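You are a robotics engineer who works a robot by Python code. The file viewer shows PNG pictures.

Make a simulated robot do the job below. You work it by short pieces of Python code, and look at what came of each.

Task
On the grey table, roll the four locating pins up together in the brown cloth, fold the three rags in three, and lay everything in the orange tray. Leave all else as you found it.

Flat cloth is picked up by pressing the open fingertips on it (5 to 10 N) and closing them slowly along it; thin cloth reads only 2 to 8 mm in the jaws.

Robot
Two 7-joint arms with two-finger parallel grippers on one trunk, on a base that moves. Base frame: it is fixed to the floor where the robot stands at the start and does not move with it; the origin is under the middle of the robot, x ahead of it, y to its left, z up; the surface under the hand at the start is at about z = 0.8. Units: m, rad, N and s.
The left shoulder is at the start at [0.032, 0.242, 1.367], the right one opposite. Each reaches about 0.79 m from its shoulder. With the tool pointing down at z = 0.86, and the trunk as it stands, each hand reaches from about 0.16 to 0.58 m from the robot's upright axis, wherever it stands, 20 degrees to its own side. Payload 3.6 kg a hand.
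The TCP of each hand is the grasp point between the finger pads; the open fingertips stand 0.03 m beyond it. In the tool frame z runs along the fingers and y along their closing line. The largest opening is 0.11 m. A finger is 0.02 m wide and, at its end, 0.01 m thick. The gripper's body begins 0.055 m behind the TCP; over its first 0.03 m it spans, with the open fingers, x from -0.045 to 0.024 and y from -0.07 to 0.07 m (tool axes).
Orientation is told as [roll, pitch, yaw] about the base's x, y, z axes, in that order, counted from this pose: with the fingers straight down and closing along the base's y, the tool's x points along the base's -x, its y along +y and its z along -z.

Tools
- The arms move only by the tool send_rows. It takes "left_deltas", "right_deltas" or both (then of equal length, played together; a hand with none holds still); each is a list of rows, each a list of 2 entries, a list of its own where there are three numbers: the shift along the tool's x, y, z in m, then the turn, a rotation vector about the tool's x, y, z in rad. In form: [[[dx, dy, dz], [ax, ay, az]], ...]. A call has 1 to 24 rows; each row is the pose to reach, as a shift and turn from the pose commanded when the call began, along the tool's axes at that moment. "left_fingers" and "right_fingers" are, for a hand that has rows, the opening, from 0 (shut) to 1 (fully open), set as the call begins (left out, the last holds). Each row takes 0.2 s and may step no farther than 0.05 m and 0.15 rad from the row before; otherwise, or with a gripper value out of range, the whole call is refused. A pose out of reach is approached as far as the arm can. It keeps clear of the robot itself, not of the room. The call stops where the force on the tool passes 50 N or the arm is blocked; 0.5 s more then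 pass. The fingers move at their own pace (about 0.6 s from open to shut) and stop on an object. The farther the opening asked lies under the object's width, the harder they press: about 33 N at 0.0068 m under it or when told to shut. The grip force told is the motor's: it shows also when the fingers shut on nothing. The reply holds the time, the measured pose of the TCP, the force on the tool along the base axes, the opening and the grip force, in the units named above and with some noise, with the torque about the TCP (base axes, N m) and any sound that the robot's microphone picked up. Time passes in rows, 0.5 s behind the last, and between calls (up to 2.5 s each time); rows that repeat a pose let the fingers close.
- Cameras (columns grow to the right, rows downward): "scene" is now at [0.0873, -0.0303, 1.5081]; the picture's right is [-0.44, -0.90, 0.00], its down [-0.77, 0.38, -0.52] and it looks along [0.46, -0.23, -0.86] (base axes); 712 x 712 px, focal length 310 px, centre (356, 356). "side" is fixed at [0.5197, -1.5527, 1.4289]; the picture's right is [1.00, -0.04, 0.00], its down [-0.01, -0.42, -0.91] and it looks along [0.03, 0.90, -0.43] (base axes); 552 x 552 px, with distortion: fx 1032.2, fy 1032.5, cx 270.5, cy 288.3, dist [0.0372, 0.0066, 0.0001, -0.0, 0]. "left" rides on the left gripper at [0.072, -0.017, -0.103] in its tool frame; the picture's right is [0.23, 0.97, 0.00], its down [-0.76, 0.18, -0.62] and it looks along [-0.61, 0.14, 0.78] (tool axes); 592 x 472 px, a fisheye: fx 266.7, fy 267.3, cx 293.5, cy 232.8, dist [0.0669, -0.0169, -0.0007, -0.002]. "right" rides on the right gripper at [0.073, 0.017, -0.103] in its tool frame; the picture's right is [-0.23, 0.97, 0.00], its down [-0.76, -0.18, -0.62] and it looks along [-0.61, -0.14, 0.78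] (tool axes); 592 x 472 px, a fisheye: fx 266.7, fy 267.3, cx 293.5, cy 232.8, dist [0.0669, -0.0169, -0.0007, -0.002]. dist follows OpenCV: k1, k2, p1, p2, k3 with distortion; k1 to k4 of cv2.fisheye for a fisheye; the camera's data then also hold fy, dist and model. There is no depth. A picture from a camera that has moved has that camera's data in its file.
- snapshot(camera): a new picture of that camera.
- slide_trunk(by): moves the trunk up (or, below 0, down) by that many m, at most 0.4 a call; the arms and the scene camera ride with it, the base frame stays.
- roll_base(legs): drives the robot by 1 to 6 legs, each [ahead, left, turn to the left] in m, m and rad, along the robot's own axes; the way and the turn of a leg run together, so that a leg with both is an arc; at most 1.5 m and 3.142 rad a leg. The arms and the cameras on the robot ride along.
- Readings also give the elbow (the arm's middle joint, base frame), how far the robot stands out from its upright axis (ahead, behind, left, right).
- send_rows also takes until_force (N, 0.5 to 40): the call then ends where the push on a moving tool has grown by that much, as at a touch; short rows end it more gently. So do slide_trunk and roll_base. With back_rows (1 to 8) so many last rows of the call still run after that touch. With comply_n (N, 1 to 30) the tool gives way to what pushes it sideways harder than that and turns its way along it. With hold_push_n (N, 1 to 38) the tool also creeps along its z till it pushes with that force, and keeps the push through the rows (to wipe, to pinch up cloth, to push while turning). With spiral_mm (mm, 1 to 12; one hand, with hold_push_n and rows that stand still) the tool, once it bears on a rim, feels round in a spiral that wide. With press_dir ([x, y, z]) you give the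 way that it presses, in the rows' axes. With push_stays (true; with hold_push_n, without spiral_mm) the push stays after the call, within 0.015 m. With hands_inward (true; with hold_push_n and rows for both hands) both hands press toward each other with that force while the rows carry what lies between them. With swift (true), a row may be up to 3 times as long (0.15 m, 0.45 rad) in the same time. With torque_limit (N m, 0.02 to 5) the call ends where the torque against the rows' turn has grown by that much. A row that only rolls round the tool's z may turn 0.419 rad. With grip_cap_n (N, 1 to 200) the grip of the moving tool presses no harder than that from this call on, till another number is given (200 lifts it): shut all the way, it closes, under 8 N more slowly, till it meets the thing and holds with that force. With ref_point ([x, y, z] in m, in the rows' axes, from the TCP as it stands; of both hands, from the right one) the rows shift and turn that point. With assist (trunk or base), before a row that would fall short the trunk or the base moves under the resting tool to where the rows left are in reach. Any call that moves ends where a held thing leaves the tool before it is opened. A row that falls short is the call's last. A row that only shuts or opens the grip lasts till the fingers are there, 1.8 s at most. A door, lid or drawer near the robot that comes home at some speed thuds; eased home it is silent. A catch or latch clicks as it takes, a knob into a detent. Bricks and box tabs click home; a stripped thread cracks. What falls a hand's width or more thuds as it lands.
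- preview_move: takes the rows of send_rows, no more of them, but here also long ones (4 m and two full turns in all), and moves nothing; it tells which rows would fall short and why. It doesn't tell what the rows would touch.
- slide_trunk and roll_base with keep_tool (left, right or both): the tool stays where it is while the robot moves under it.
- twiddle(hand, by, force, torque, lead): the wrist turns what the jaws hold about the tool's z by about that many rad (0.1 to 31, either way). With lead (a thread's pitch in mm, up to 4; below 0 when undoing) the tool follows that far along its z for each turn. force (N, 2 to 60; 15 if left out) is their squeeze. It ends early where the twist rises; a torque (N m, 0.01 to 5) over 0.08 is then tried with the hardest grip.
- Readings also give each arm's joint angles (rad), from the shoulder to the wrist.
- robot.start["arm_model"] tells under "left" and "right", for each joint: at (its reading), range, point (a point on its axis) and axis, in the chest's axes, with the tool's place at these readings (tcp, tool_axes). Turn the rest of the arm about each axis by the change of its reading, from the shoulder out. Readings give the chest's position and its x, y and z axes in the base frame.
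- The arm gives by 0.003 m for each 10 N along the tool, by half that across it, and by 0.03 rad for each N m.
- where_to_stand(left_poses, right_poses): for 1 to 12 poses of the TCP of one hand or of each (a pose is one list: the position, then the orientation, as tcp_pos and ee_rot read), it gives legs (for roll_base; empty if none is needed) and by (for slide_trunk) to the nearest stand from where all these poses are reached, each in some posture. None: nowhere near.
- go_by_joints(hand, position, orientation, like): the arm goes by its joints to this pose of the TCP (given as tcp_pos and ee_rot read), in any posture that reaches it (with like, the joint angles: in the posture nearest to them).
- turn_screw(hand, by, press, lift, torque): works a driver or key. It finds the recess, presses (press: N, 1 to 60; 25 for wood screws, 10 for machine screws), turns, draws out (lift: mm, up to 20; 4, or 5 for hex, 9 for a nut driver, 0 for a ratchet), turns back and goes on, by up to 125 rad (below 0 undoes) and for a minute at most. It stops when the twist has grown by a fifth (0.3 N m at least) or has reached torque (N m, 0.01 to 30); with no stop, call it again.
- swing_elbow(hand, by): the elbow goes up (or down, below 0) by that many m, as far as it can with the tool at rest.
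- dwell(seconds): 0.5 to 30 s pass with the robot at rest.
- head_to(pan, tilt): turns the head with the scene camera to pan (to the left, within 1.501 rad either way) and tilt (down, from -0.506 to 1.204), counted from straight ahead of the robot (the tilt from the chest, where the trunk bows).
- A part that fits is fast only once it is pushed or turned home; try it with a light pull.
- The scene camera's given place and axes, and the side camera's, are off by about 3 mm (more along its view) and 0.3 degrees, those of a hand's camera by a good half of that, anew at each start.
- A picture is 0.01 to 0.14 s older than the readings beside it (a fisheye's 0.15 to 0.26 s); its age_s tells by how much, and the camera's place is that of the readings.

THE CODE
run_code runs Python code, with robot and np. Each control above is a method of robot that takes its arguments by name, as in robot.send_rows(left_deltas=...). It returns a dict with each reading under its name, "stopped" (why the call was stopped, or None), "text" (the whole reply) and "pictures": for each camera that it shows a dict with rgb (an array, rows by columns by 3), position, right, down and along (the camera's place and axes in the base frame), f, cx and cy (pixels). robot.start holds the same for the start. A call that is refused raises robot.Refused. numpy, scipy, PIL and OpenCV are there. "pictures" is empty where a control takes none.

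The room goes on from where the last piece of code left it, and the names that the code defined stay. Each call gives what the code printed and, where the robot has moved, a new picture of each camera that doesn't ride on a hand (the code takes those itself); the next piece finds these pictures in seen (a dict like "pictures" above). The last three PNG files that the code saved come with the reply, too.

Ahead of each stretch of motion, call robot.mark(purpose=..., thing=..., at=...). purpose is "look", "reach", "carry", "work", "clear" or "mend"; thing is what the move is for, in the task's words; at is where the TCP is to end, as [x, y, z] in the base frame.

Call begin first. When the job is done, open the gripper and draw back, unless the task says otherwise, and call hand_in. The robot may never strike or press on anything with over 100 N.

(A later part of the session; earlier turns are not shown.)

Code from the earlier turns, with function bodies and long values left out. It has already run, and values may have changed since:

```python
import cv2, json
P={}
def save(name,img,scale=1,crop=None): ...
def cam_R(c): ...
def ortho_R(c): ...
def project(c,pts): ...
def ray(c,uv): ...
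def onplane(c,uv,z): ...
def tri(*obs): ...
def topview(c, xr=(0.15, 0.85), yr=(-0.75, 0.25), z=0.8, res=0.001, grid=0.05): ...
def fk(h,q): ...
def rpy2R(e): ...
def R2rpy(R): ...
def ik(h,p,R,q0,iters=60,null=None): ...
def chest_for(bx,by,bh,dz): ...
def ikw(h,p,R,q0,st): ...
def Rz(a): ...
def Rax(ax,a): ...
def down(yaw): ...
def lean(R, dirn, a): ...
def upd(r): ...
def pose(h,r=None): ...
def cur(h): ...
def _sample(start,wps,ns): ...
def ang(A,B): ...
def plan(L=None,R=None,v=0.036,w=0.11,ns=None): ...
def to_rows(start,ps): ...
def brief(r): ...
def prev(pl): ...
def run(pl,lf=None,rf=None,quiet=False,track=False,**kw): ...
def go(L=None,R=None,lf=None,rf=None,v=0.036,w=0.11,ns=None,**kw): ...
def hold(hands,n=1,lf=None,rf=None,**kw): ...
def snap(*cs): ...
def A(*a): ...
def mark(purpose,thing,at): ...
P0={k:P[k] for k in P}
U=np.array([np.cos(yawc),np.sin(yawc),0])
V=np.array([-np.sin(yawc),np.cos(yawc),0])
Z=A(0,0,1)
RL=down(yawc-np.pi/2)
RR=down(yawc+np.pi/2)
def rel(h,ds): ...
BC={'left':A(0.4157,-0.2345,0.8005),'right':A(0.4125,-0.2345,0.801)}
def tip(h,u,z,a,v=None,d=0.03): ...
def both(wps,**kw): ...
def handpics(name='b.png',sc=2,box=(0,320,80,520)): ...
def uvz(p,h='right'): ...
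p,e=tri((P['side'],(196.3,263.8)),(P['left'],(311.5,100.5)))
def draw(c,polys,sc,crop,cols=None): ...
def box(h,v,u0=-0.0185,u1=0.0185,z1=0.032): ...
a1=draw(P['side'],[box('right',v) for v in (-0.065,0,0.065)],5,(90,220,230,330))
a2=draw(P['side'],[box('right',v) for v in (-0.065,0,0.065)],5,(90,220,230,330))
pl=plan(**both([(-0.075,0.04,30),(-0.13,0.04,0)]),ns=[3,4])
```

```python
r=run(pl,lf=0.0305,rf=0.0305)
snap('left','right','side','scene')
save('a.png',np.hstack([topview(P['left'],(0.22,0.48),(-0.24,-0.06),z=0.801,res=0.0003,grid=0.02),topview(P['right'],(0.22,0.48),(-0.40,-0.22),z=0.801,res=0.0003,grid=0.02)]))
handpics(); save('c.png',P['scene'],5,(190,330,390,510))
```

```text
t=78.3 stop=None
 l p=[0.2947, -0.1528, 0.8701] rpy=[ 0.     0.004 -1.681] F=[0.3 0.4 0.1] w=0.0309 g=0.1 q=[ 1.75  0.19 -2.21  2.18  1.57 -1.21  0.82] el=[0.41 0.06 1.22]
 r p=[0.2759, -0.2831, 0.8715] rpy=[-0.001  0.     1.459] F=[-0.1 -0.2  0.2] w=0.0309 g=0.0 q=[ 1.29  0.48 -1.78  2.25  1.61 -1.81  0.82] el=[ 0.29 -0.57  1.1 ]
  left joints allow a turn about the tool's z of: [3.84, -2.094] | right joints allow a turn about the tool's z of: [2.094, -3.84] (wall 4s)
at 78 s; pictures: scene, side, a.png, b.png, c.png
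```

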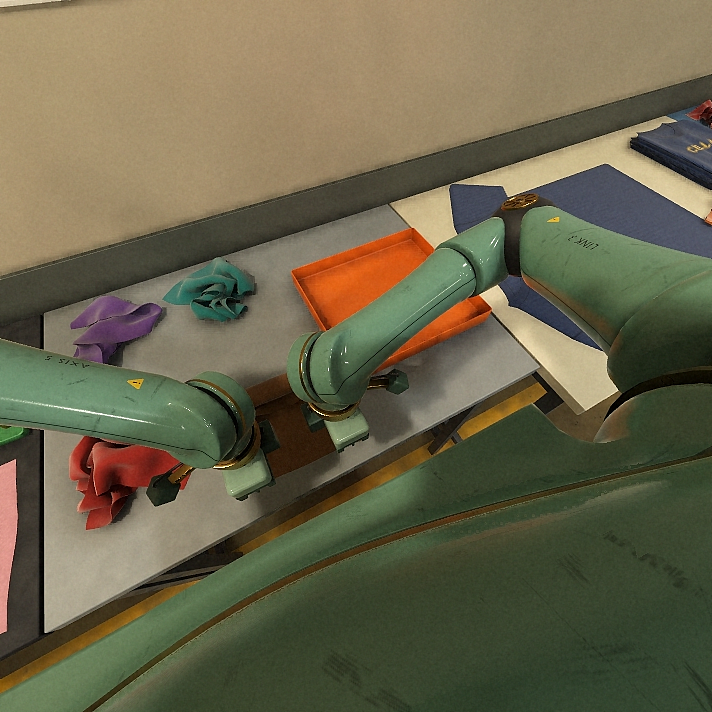

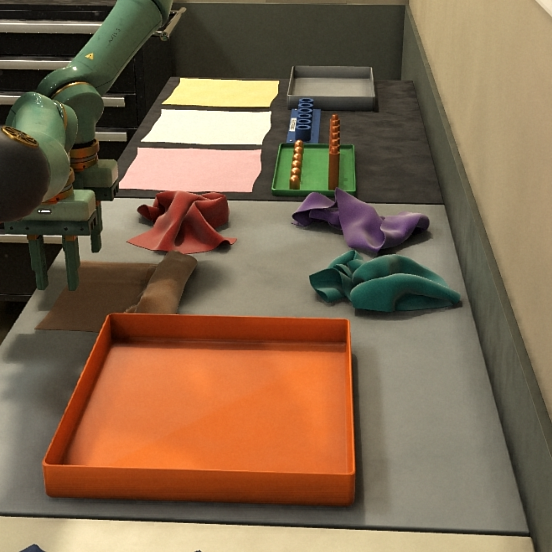

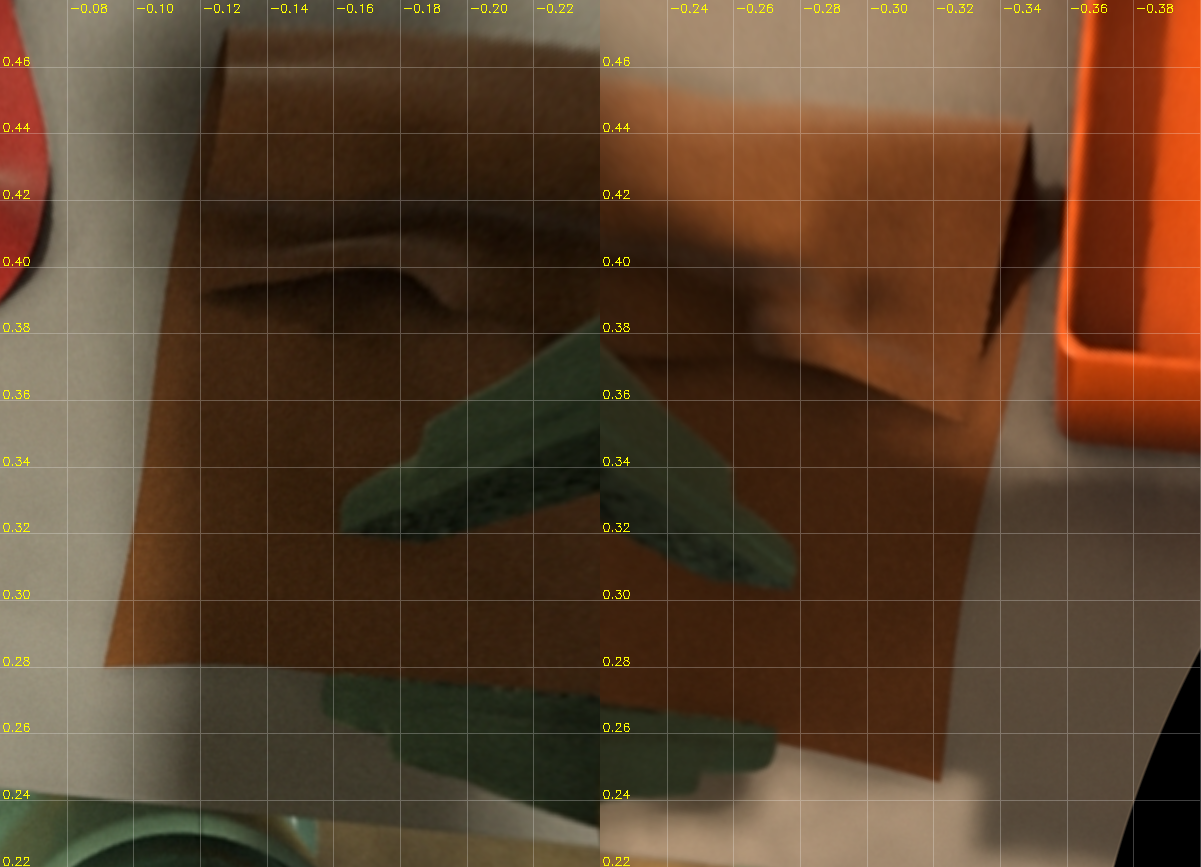

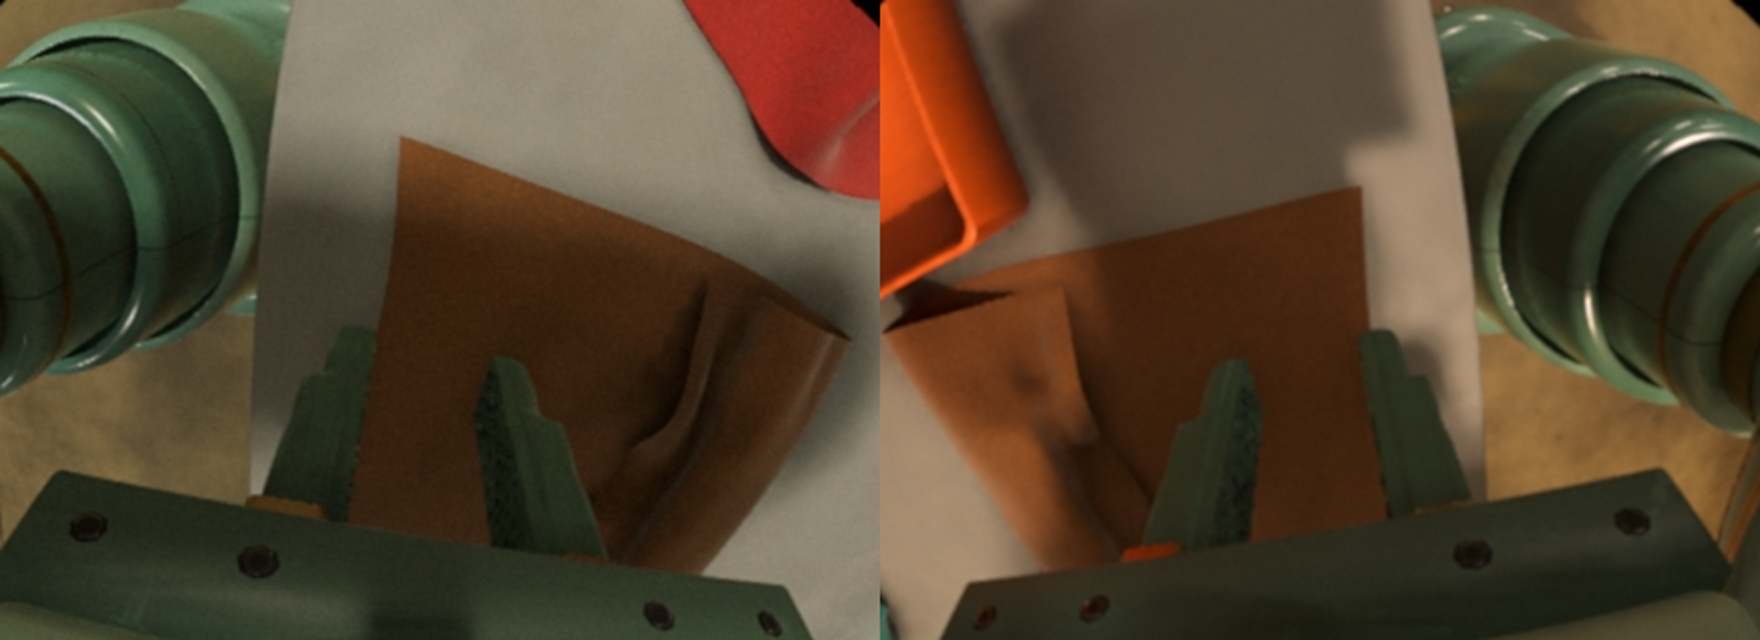

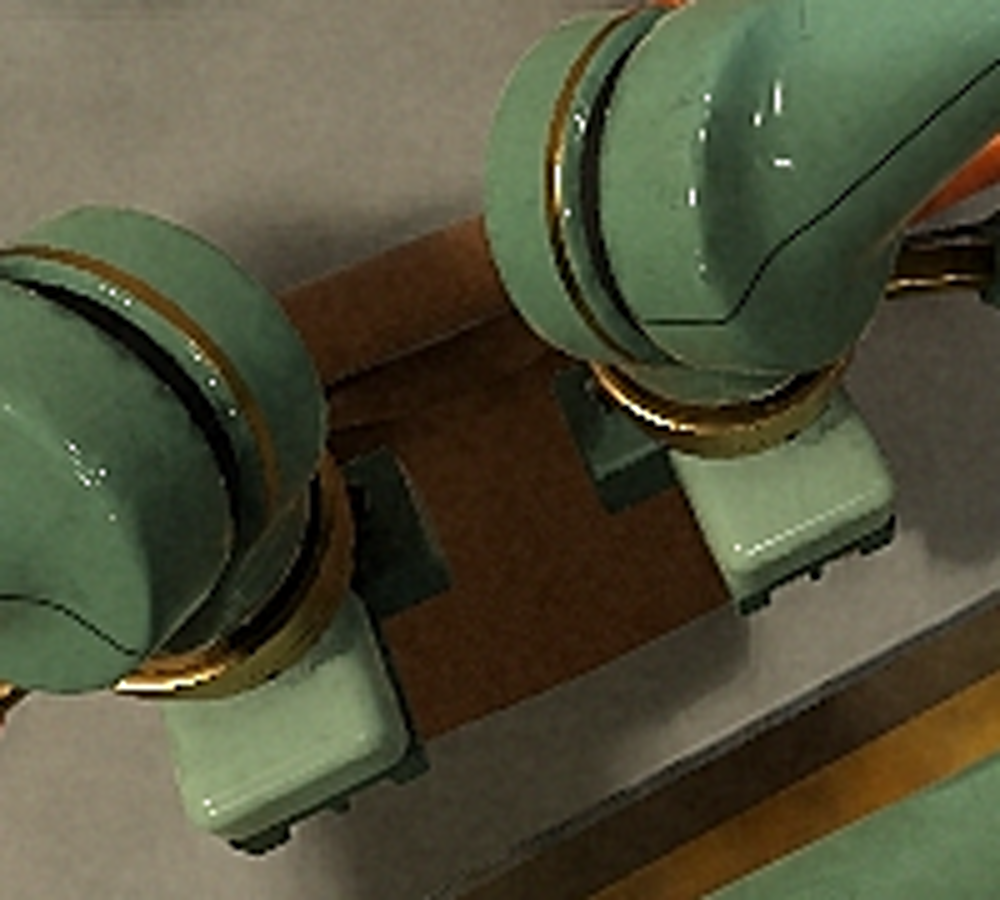

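```python
eL=A(0.299,-0.153,0); eR=A(0.2757,-0.2832,0)
r=go(L=[(eL+0.835*Z,RL)],R=[(eR+0.835*Z,RR)],ns=[3],quiet=True)
r=hold(['left','right'],5,hold_push_n=6)
mark('work','brown cloth',eR+0.016*U+0.83*Z)
ds=[U*d for d in (0.005,0.009,0.012,0.015,0.016,0.016,0.016,0.016)]
r=run({'left':rel('left',ds),'right':rel('right',ds)},lf=0,rf=0,hold_push_n=6,grip_cap_n=7.5)
snap('left','right'); handpics()
print(uvz(cur('left')[0],'left'),uvz(cur('right')[0]))
```

```text
t=80.4 stop=None
 l p=[0.2987, -0.1536, 0.8296] rpy=[ 0.     0.005 -1.682] F=[0.3 1.4 7.9] w=0.0309 g=0.0 q=[ 1.65  0.18 -2.26  2.08  1.48 -1.18  0.79] el=[0.41 0.06 1.18]
 r p=[0.2756, -0.2831, 0.8305] rpy=[0.002 0.    1.459] F=[ 0.5 -1.5  7.6] w=0.0308 g=0.1 q=[ 1.19  0.48 -1.8   2.16  1.48 -1.75  0.74] el=[ 0.28 -0.57  1.07]
  left joints allow a turn about the tool's z of: [3.84, -2.094] | right joints allow a turn about the tool's z of: [2.269, -3.665] (wall 7s)
t=82.3 stop=None
 l p=[0.3143, -0.1558, 0.8297] rpy=[ 0.     0.005 -1.69 ] F=[0.2 1.1 6.7] w=0.0072 g=4.9 q=[ 1.66  0.19 -2.25  2.04  1.51 -1.17  0.71] el=[0.41 0.06 1.19]
 r p=[0.2911, -0.2854, 0.8302] rpy=[0.002 0.003 1.461] F=[-0.3 -1.7  8.4] w=0.0072 g=5.0 q=[ 1.2   0.48 -1.79  2.12  1.5  -1.74  0.68] el=[ 0.28 -0.57  1.07]
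  left joints allow a turn about the tool's z of: [3.665, -2.269] | right joints allow a turn about the tool's z of: [2.269, -3.665] (wall 18s)
[-0.11   0.067  0.029] [-0.115 -0.065  0.029]
at 82 s; pictures: scene, side, b.png
```

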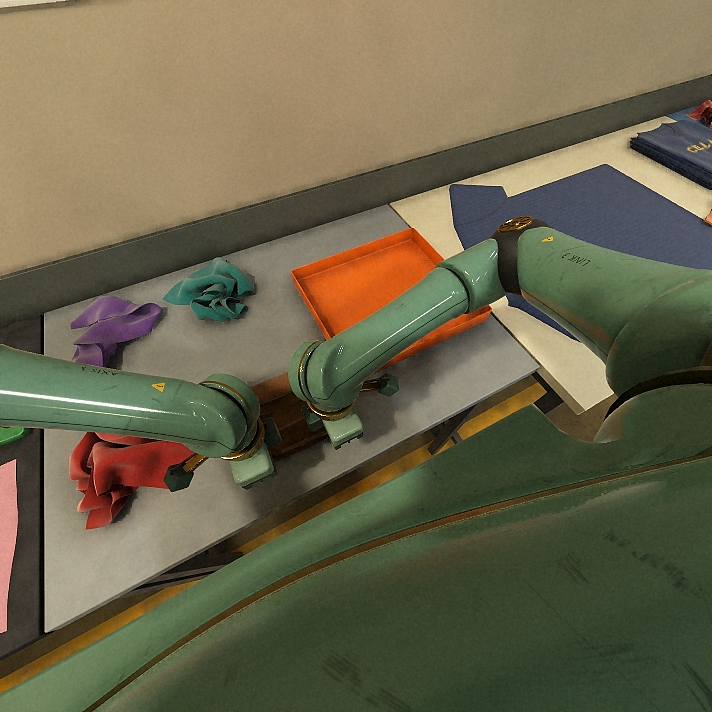

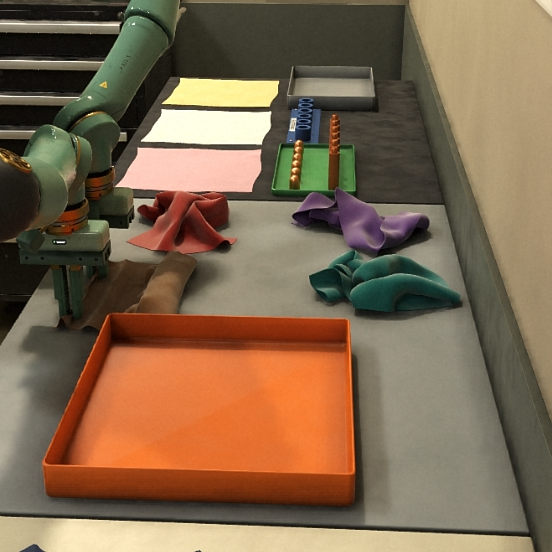

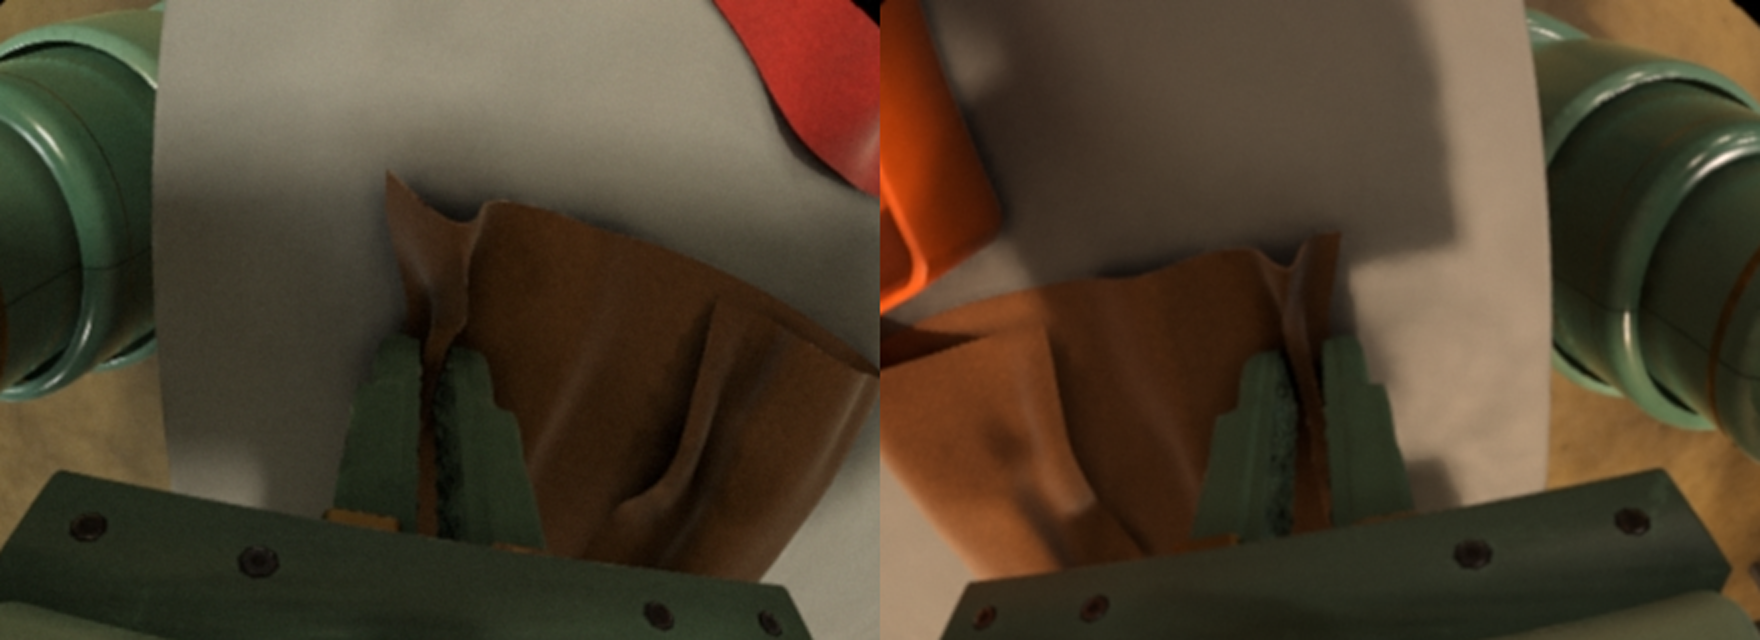

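```python
mark('work','brown cloth',tip('right',0.04,0.03,-25)[0])
r=hold(['left','right'],2,lf=0,rf=0,grip_cap_n=200)
pl=plan(**both([(-0.10,0.03,0),(-0.065,0.072,-8),(-0.02,0.088,-15),(0.015,0.074,-22),(0.037,0.046,-26)]),ns=[3,3,3,3,3]); prev(pl)
r=run(pl)
snap('left','right','side','scene'); handpics()
save('a.png',draw(P['side'],[box('right',v) for v in (-0.065,0,0.065)],6,(90,200,250,330)))
save('c.png',draw(P['scene'],[box('right',v) for v in (-0.065,0,0.065)],6,(190,330,360,480)))
```

```text
t=82.8 stop=None
 l p=[0.3143, -0.1558, 0.8297] rpy=[ 0.     0.005 -1.69 ] F=[0.2 1.5 7. ] w=0.0072 g=4.8 q=[ 1.66  0.19 -2.25  2.04  1.51 -1.17  0.71] el=[0.41 0.06 1.19]
 r p=[0.2911, -0.2854, 0.8302] rpy=[0.002 0.003 1.461] F=[-0.2 -0.9  7.7] w=0.0072 g=4.9 q=[ 1.2   0.48 -1.79  2.12  1.5  -1.74  0.68] el=[ 0.28 -0.57  1.07]
  left joints allow a turn about the tool's z of: [3.665, -2.269] | right joints allow a turn about the tool's z of: [2.269, -3.665] (wall 4s)
preview n=15: every row is in reach
t=86.4 stop=None
 l p=[0.4732, -0.1715, 0.8721] rpy=[-0.45  -0.005 -1.679] F=[-0.1 -0.1  0.3] w=0.0070 g=4.5 q=[ 1.56  0.13 -1.97  1.07  2.54 -1.7  -0.2 ] el=[0.4  0.04 1.16]
 r p=[0.4546, -0.3049, 0.8718] rpy=[ 0.457 -0.003  1.449] F=[-0.3  0.6  0.6] w=0.0020 g=33.1 q=[ 1.37  0.24 -1.6   1.15  2.34 -1.97 -0.01] el=[ 0.33 -0.5   1.11]
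  left joints allow a turn about the tool's z of: [3.491, -3.316] | right joints allow a turn about the tool's z of: [3.491, -3.491] (wall 36s)
at 86 s; pictures: scene, side, b.png, a.png, c.png
```

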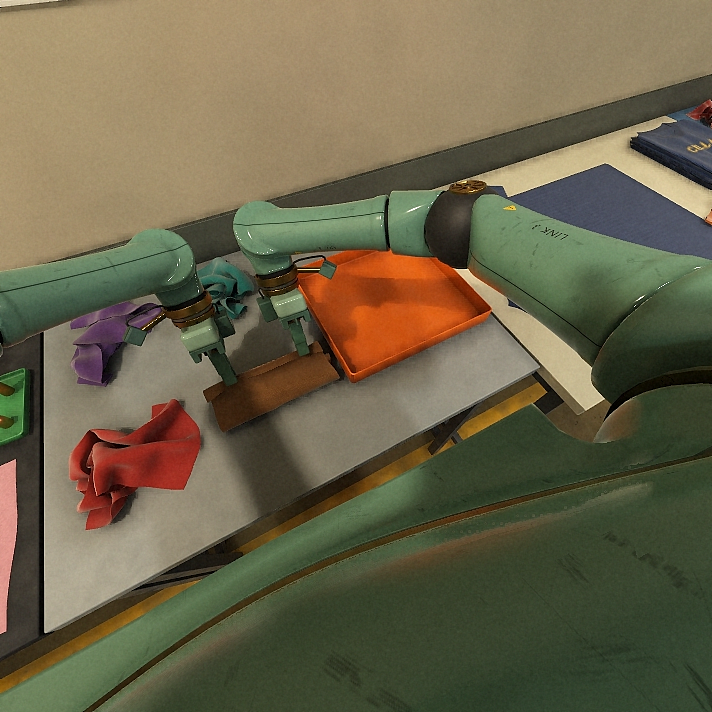

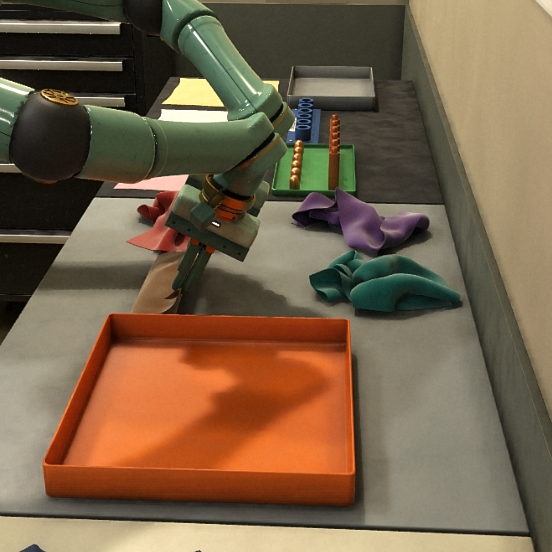

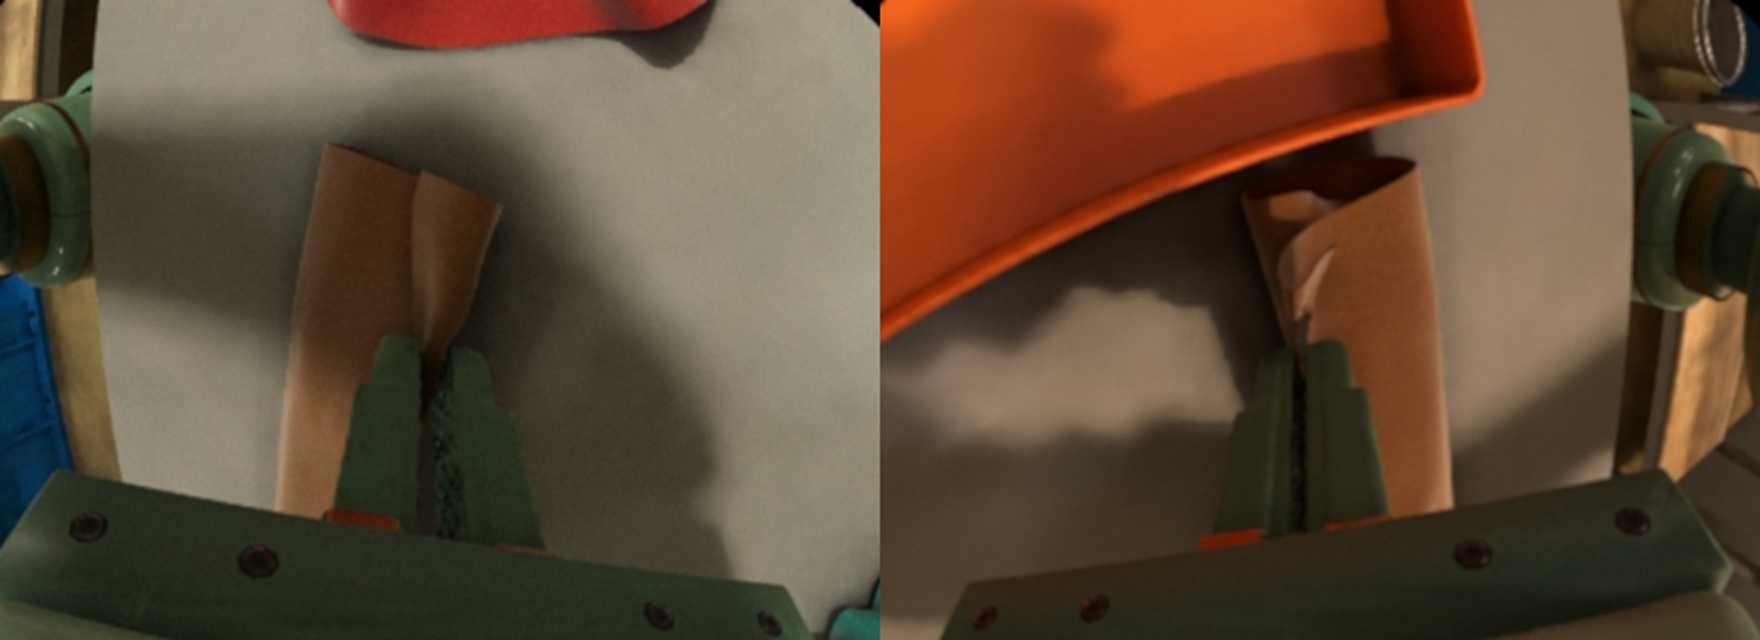

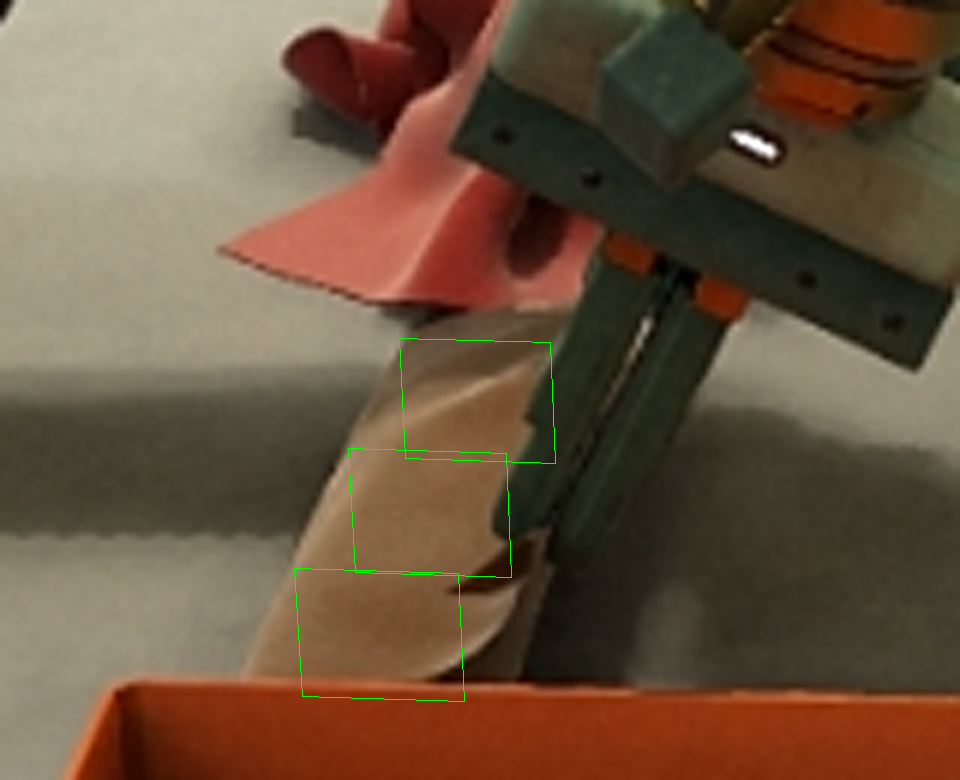

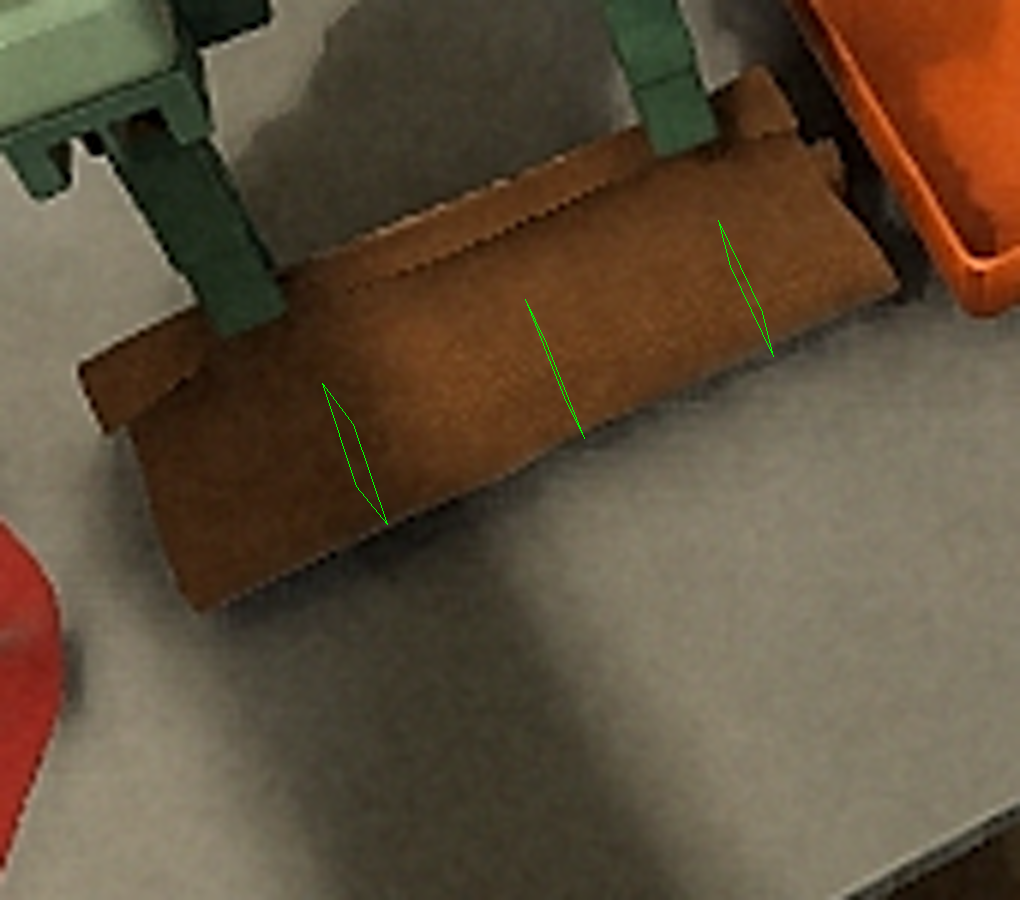

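```python
pl=plan(**both([(0.045,0.036,-27),(0.047,0.024,-27)]),ns=[2,2]); prev(pl)
r=run(pl)
snap('left','right','side'); a1=draw(P['side'],[box('right',v) for v in (-0.065,0,0.065)],5,(100,220,240,330))
pl=plan(**both([(0.047,0.022,-27),(0.078,0.018,-18),(0.085,0.055,-5)]),ns=[2,3,3]); prev(pl)
r=run(pl,lf=0.016,rf=0.016)
snap('left','right','side','scene'); a2=draw(P['side'],[box('right',v) for v in (-0.065,0,0.065)],5,(100,220,240,330))
save('a.png',np.hstack([a1,a2])); handpics()
save('c.png',draw(P['scene'],[box('right',v) for v in (-0.065,0,0.065)],6,(190,320,360,470)))
```

```text
preview n=4: every row is in reach
t=87.7 stop=None
 l p=[0.4848, -0.1739, 0.8505] rpy=[-0.471  0.003 -1.685] F=[-0.4  0.4  0.2] w=0.0070 g=4.5 q=[ 1.46  0.06 -1.89  0.88  2.51 -1.81 -0.24] el=[0.39 0.02 1.13]
 r p=[0.4668, -0.3045, 0.8523] rpy=[0.468 0.    1.457] F=[-0.3  0.2  0.5] w=0.0020 g=32.9 q=[ 1.33  0.18 -1.6   0.99  2.32 -1.98 -0.1 ] el=[ 0.33 -0.48  1.1 ]
  left joints allow a turn about the tool's z of: [3.316, -3.316] | right joints allow a turn about the tool's z of: [3.491, -3.316] (wall 15s)
preview n=8: every row is in reach
t=89.8 stop=None
 l p=[0.511, -0.1773, 0.8852] rpy=[-0.086  0.005 -1.688] F=[ 0.1  0.3 -0.2] w=0.0159 g=0.1 q=[ 1.62  0.2  -1.95  1.3   2.11 -1.45 -0.08] el=[0.41 0.06 1.18]
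 r p=[0.4916, -0.3081, 0.8857] rpy=[ 0.084 -0.002  1.455] F=[-0.1 -0.1  0.1] w=0.0159 g=0.0 q=[ 1.4   0.33 -1.59  1.39  1.93 -1.74  0.04] el=[ 0.32 -0.53  1.13]
  left joints allow a turn about the tool's z of: [3.142, -3.491] | right joints allow a turn about the tool's z of: [3.491, -3.142] (wall 11s)
at 90 s; pictures: scene, side, a.png, b.png, c.png
```

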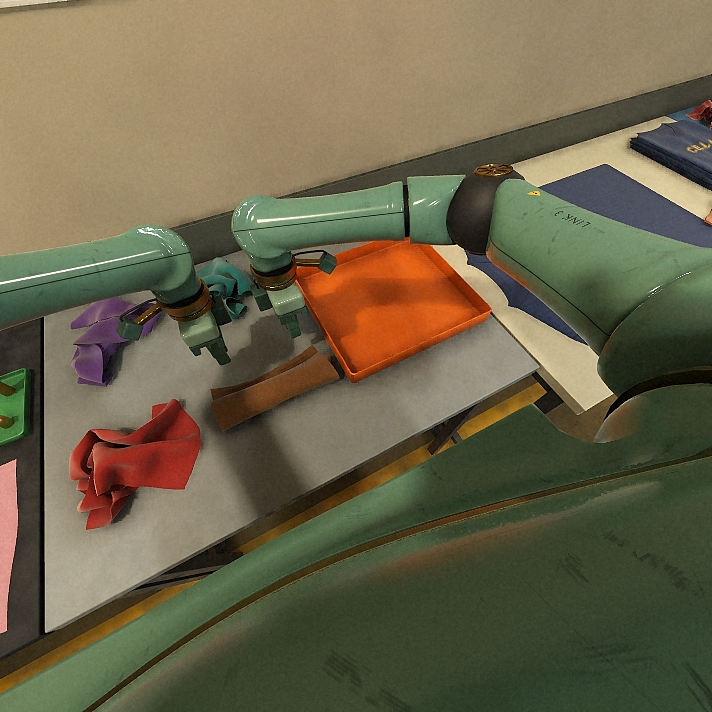

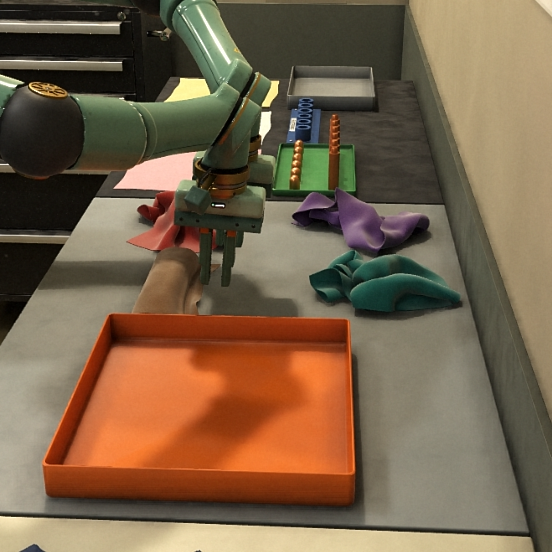

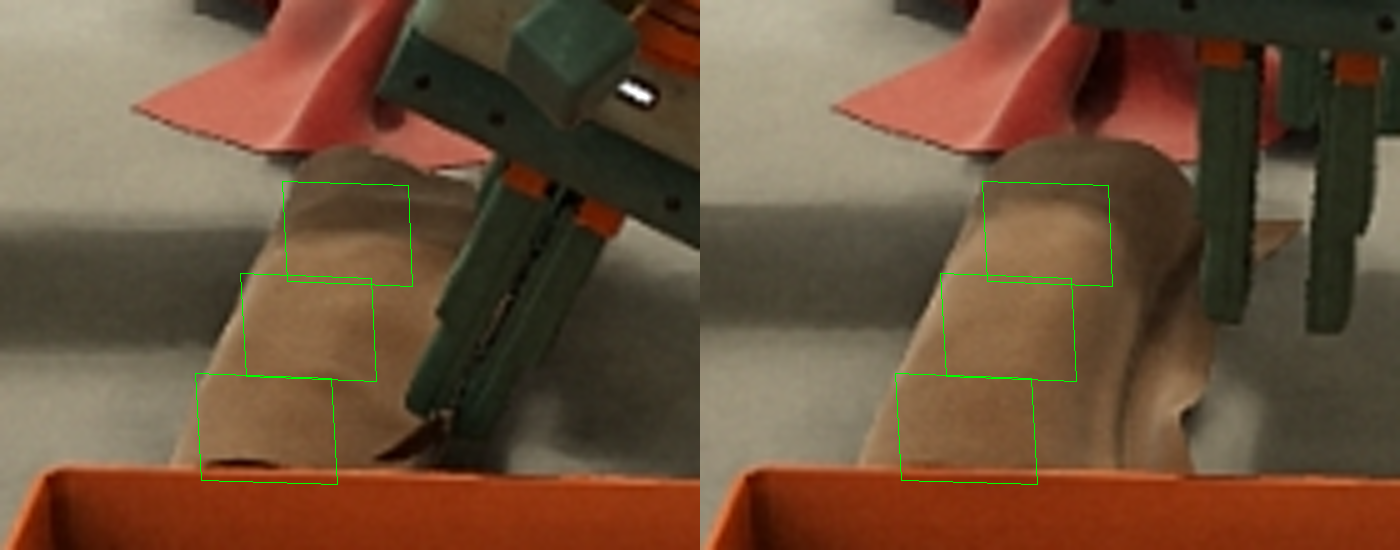

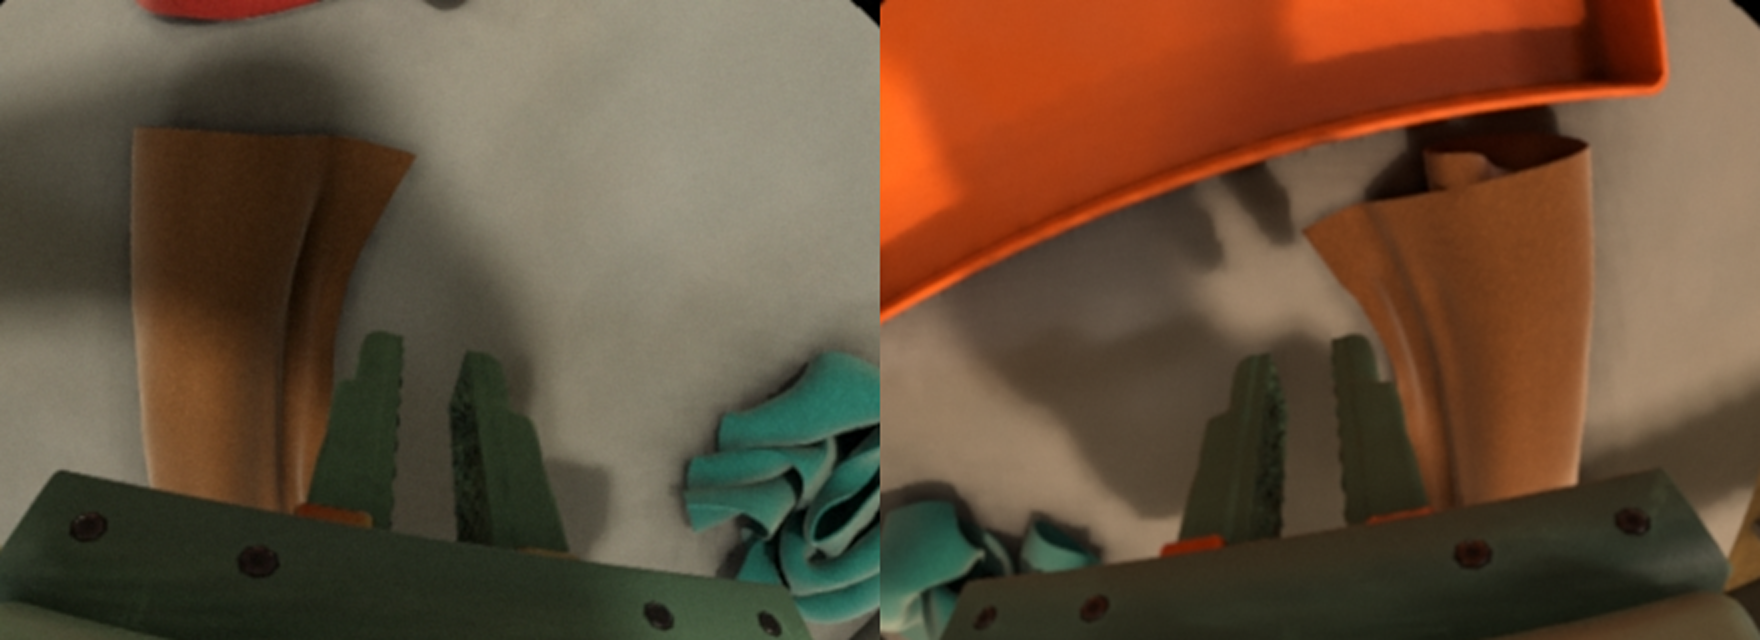

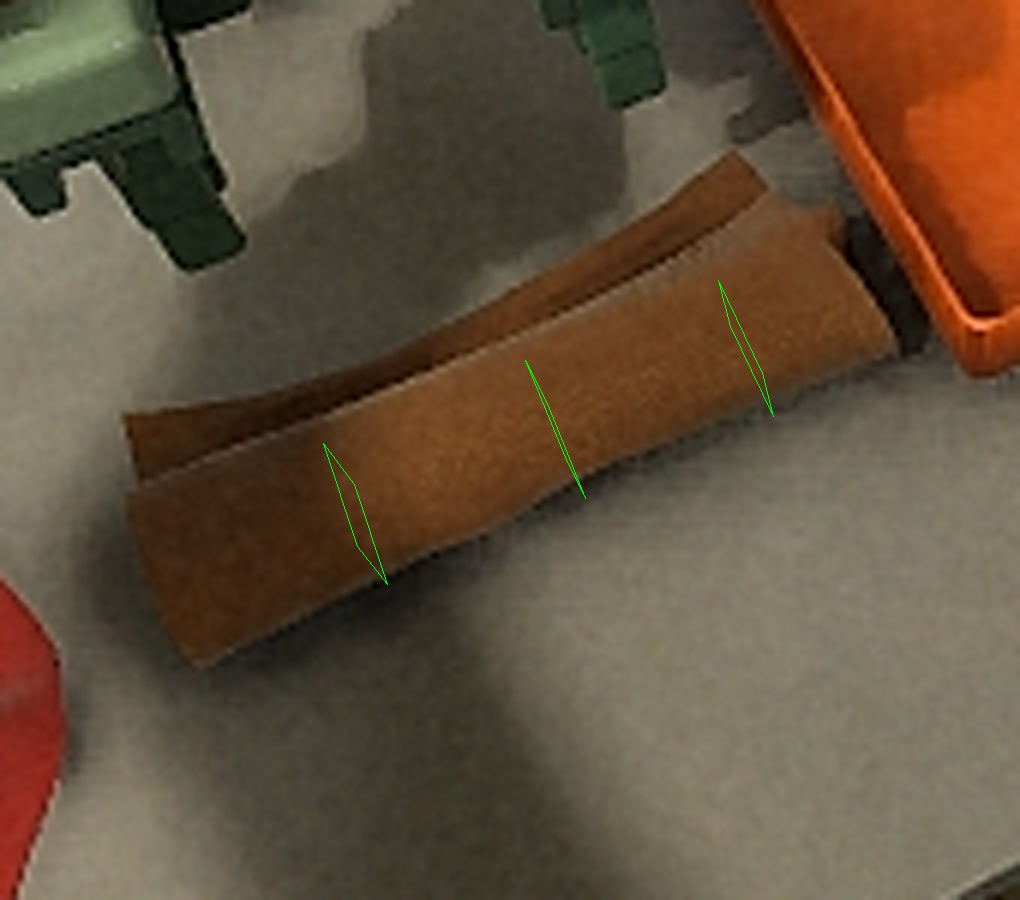

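```python
snap('scene','side','right')
save('a.png',P['scene'],4,(280,215,505,395))
sd={'nl':(109,313.5),'fl':(350,319.5),'nr':(44,464.5),'fr':(355,474)}
sc={'nl':(353,376),'fl':(291.5,270),'nr':(491.5,310),'fr':(414,227.5)}
for k in sd: print(k,tri((P['side'],sd[k]),(P['scene'],sc[k])),onplane(P['side'],sd[k],0.838))
save('b.png',topview(P['side'],(0.25,0.72),(-0.78,-0.3),z=0.838,res=0.0006))
save('c.png',topview(P0['right'],(0.25,0.72),(-0.78,-0.3),z=0.838,res=0.0006))
```

```text
nl (array([ 0.356, -0.36 ,  0.837]), [0.0019, 0.0019]) [ 0.355 -0.364  0.838]
fl (array([ 0.664, -0.388,  0.839]), [0.004, 0.004]) [ 0.661 -0.392  0.838]
nr (array([ 0.329, -0.695,  0.838]), [0.0024, 0.0024]) [ 0.326 -0.696  0.838]
fr (array([ 0.633, -0.724,  0.84 ]), [0.0024, 0.0024]) [ 0.631 -0.723  0.838]
at 90 s; pictures: a.png, b.png, c.png
```

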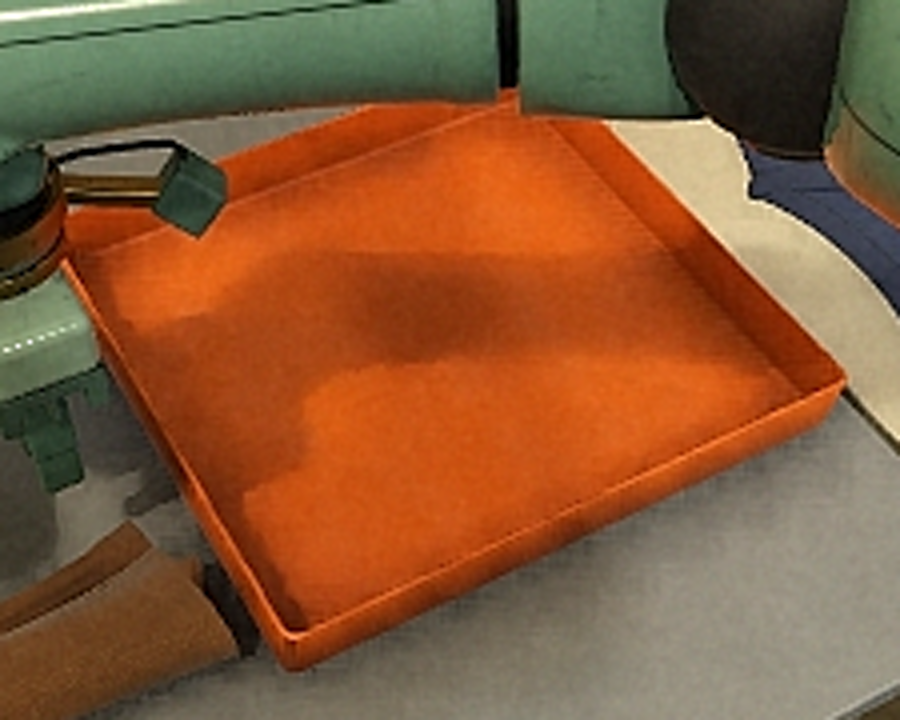

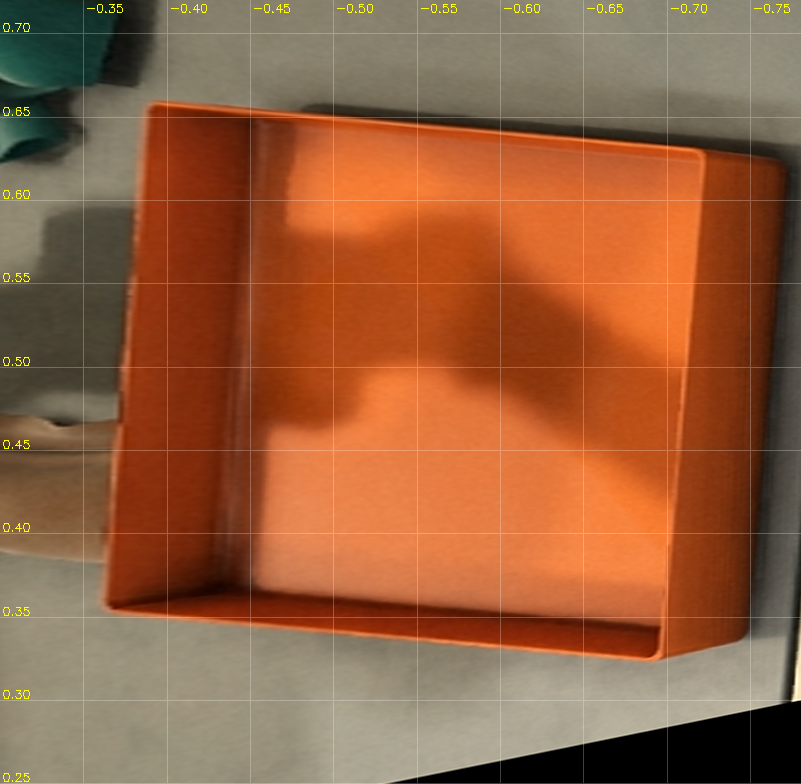

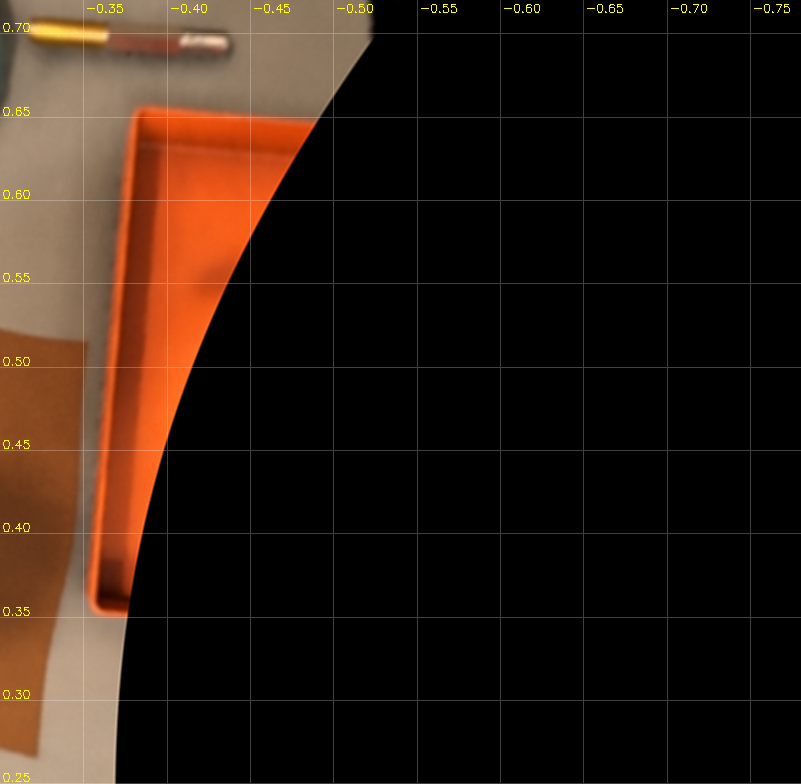

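```python
TY=-0.087; TU=A(np.cos(TY),np.sin(TY),0); TV=A(-np.sin(TY),np.cos(TY),0); TC=A(0.491,-0.535,0)
mark('reach','roll of pins in the brown cloth',tip('right',0.003,0.003,0,v=0)[0])
pl=plan(L=[(A(0.515,-0.10,0.915),down(-1.85)),(A(0.51,-0.03,0.93),down(-2.05))],R=[tip('right',0.04,0.068,0,v=-0.03),tip('right',0.003,0.05,0,v=0.0)],ns=[3,3]); prev(pl)
r=run(pl,lf=0.0305,rf=0.064)
snap('left','right','side','scene'); handpics(box=(0,330,40,560))
save('a.png',topview(P['right'],(0.33,0.5),(-0.38,-0.15),z=0.812,res=0.0003,grid=0.01))
```

```text
preview n=6: every row is in reach
t=91.5 stop=None
 l p=[0.5106, -0.0304, 0.9302] rpy=[ 0.     0.    -2.054] F=[0.6 0.2 0. ] w=0.0300 g=0.0 q=[ 1.71  0.69 -1.91  1.72  1.97 -1.48 -0.48] el=[0.37 0.21 1.21]
 r p=[0.4149, -0.2356, 0.8805] rpy=[ 0.002 -0.003  1.456] F=[-0.2 -0.2  0.2] w=0.0645 g=0.2 q=[ 1.4   0.26 -1.69  1.69  1.78 -1.7   0.42] el=[ 0.33 -0.51  1.12]
  left joints allow a turn about the tool's z of: [2.618, -3.665] | right joints allow a turn about the tool's z of: [2.618, -3.491] (wall 2s)
at 91 s; pictures: scene, side, a.png
```

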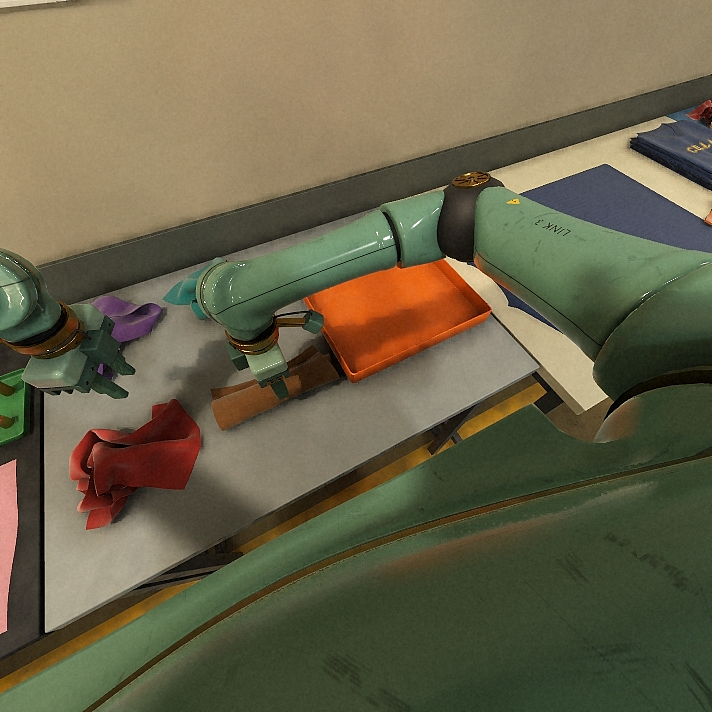

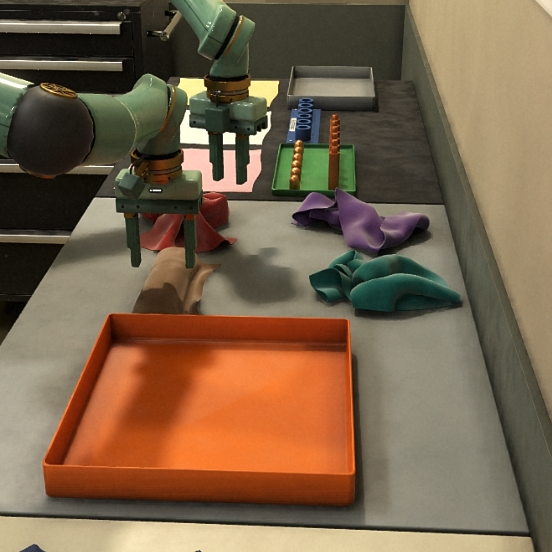

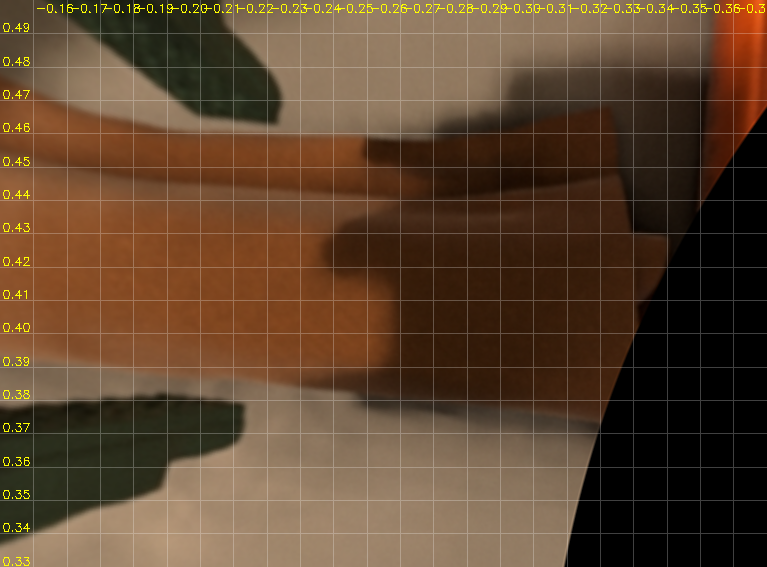

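```python
g=A(0.4125,-0.2345,0)
r=go(R=[(g+0.834*Z,RR)],ns=[5],quiet=True)
r=hold(['right'],1,rf=0,grip_cap_n=28)
snap('right','side','left'); handpics(box=(0,330,40,560))
save('a.png',P['side'],5,(100,200,260,330))
```

```text
t=94.2 stop=None
 l p=[0.5108, -0.0305, 0.9301] rpy=[ 0.     0.    -2.053] F=[0.4 0.3 0. ] w=0.0300 g=0.1 q=[ 1.71  0.69 -1.91  1.72  1.97 -1.48 -0.48] el=[0.37 0.21 1.21]
 r p=[0.4119, -0.2346, 0.8338] rpy=[-0.007 -0.002  1.455] F=[1.6 0.1 1.5] w=0.0375 g=26.3 q=[ 1.3   0.24 -1.71  1.62  1.65 -1.63  0.37] el=[ 0.32 -0.5   1.09]
  right joints allow a turn about the tool's z of: [2.618, -3.316] (wall 16s)
at 94 s; pictures: scene, side, a.png
```

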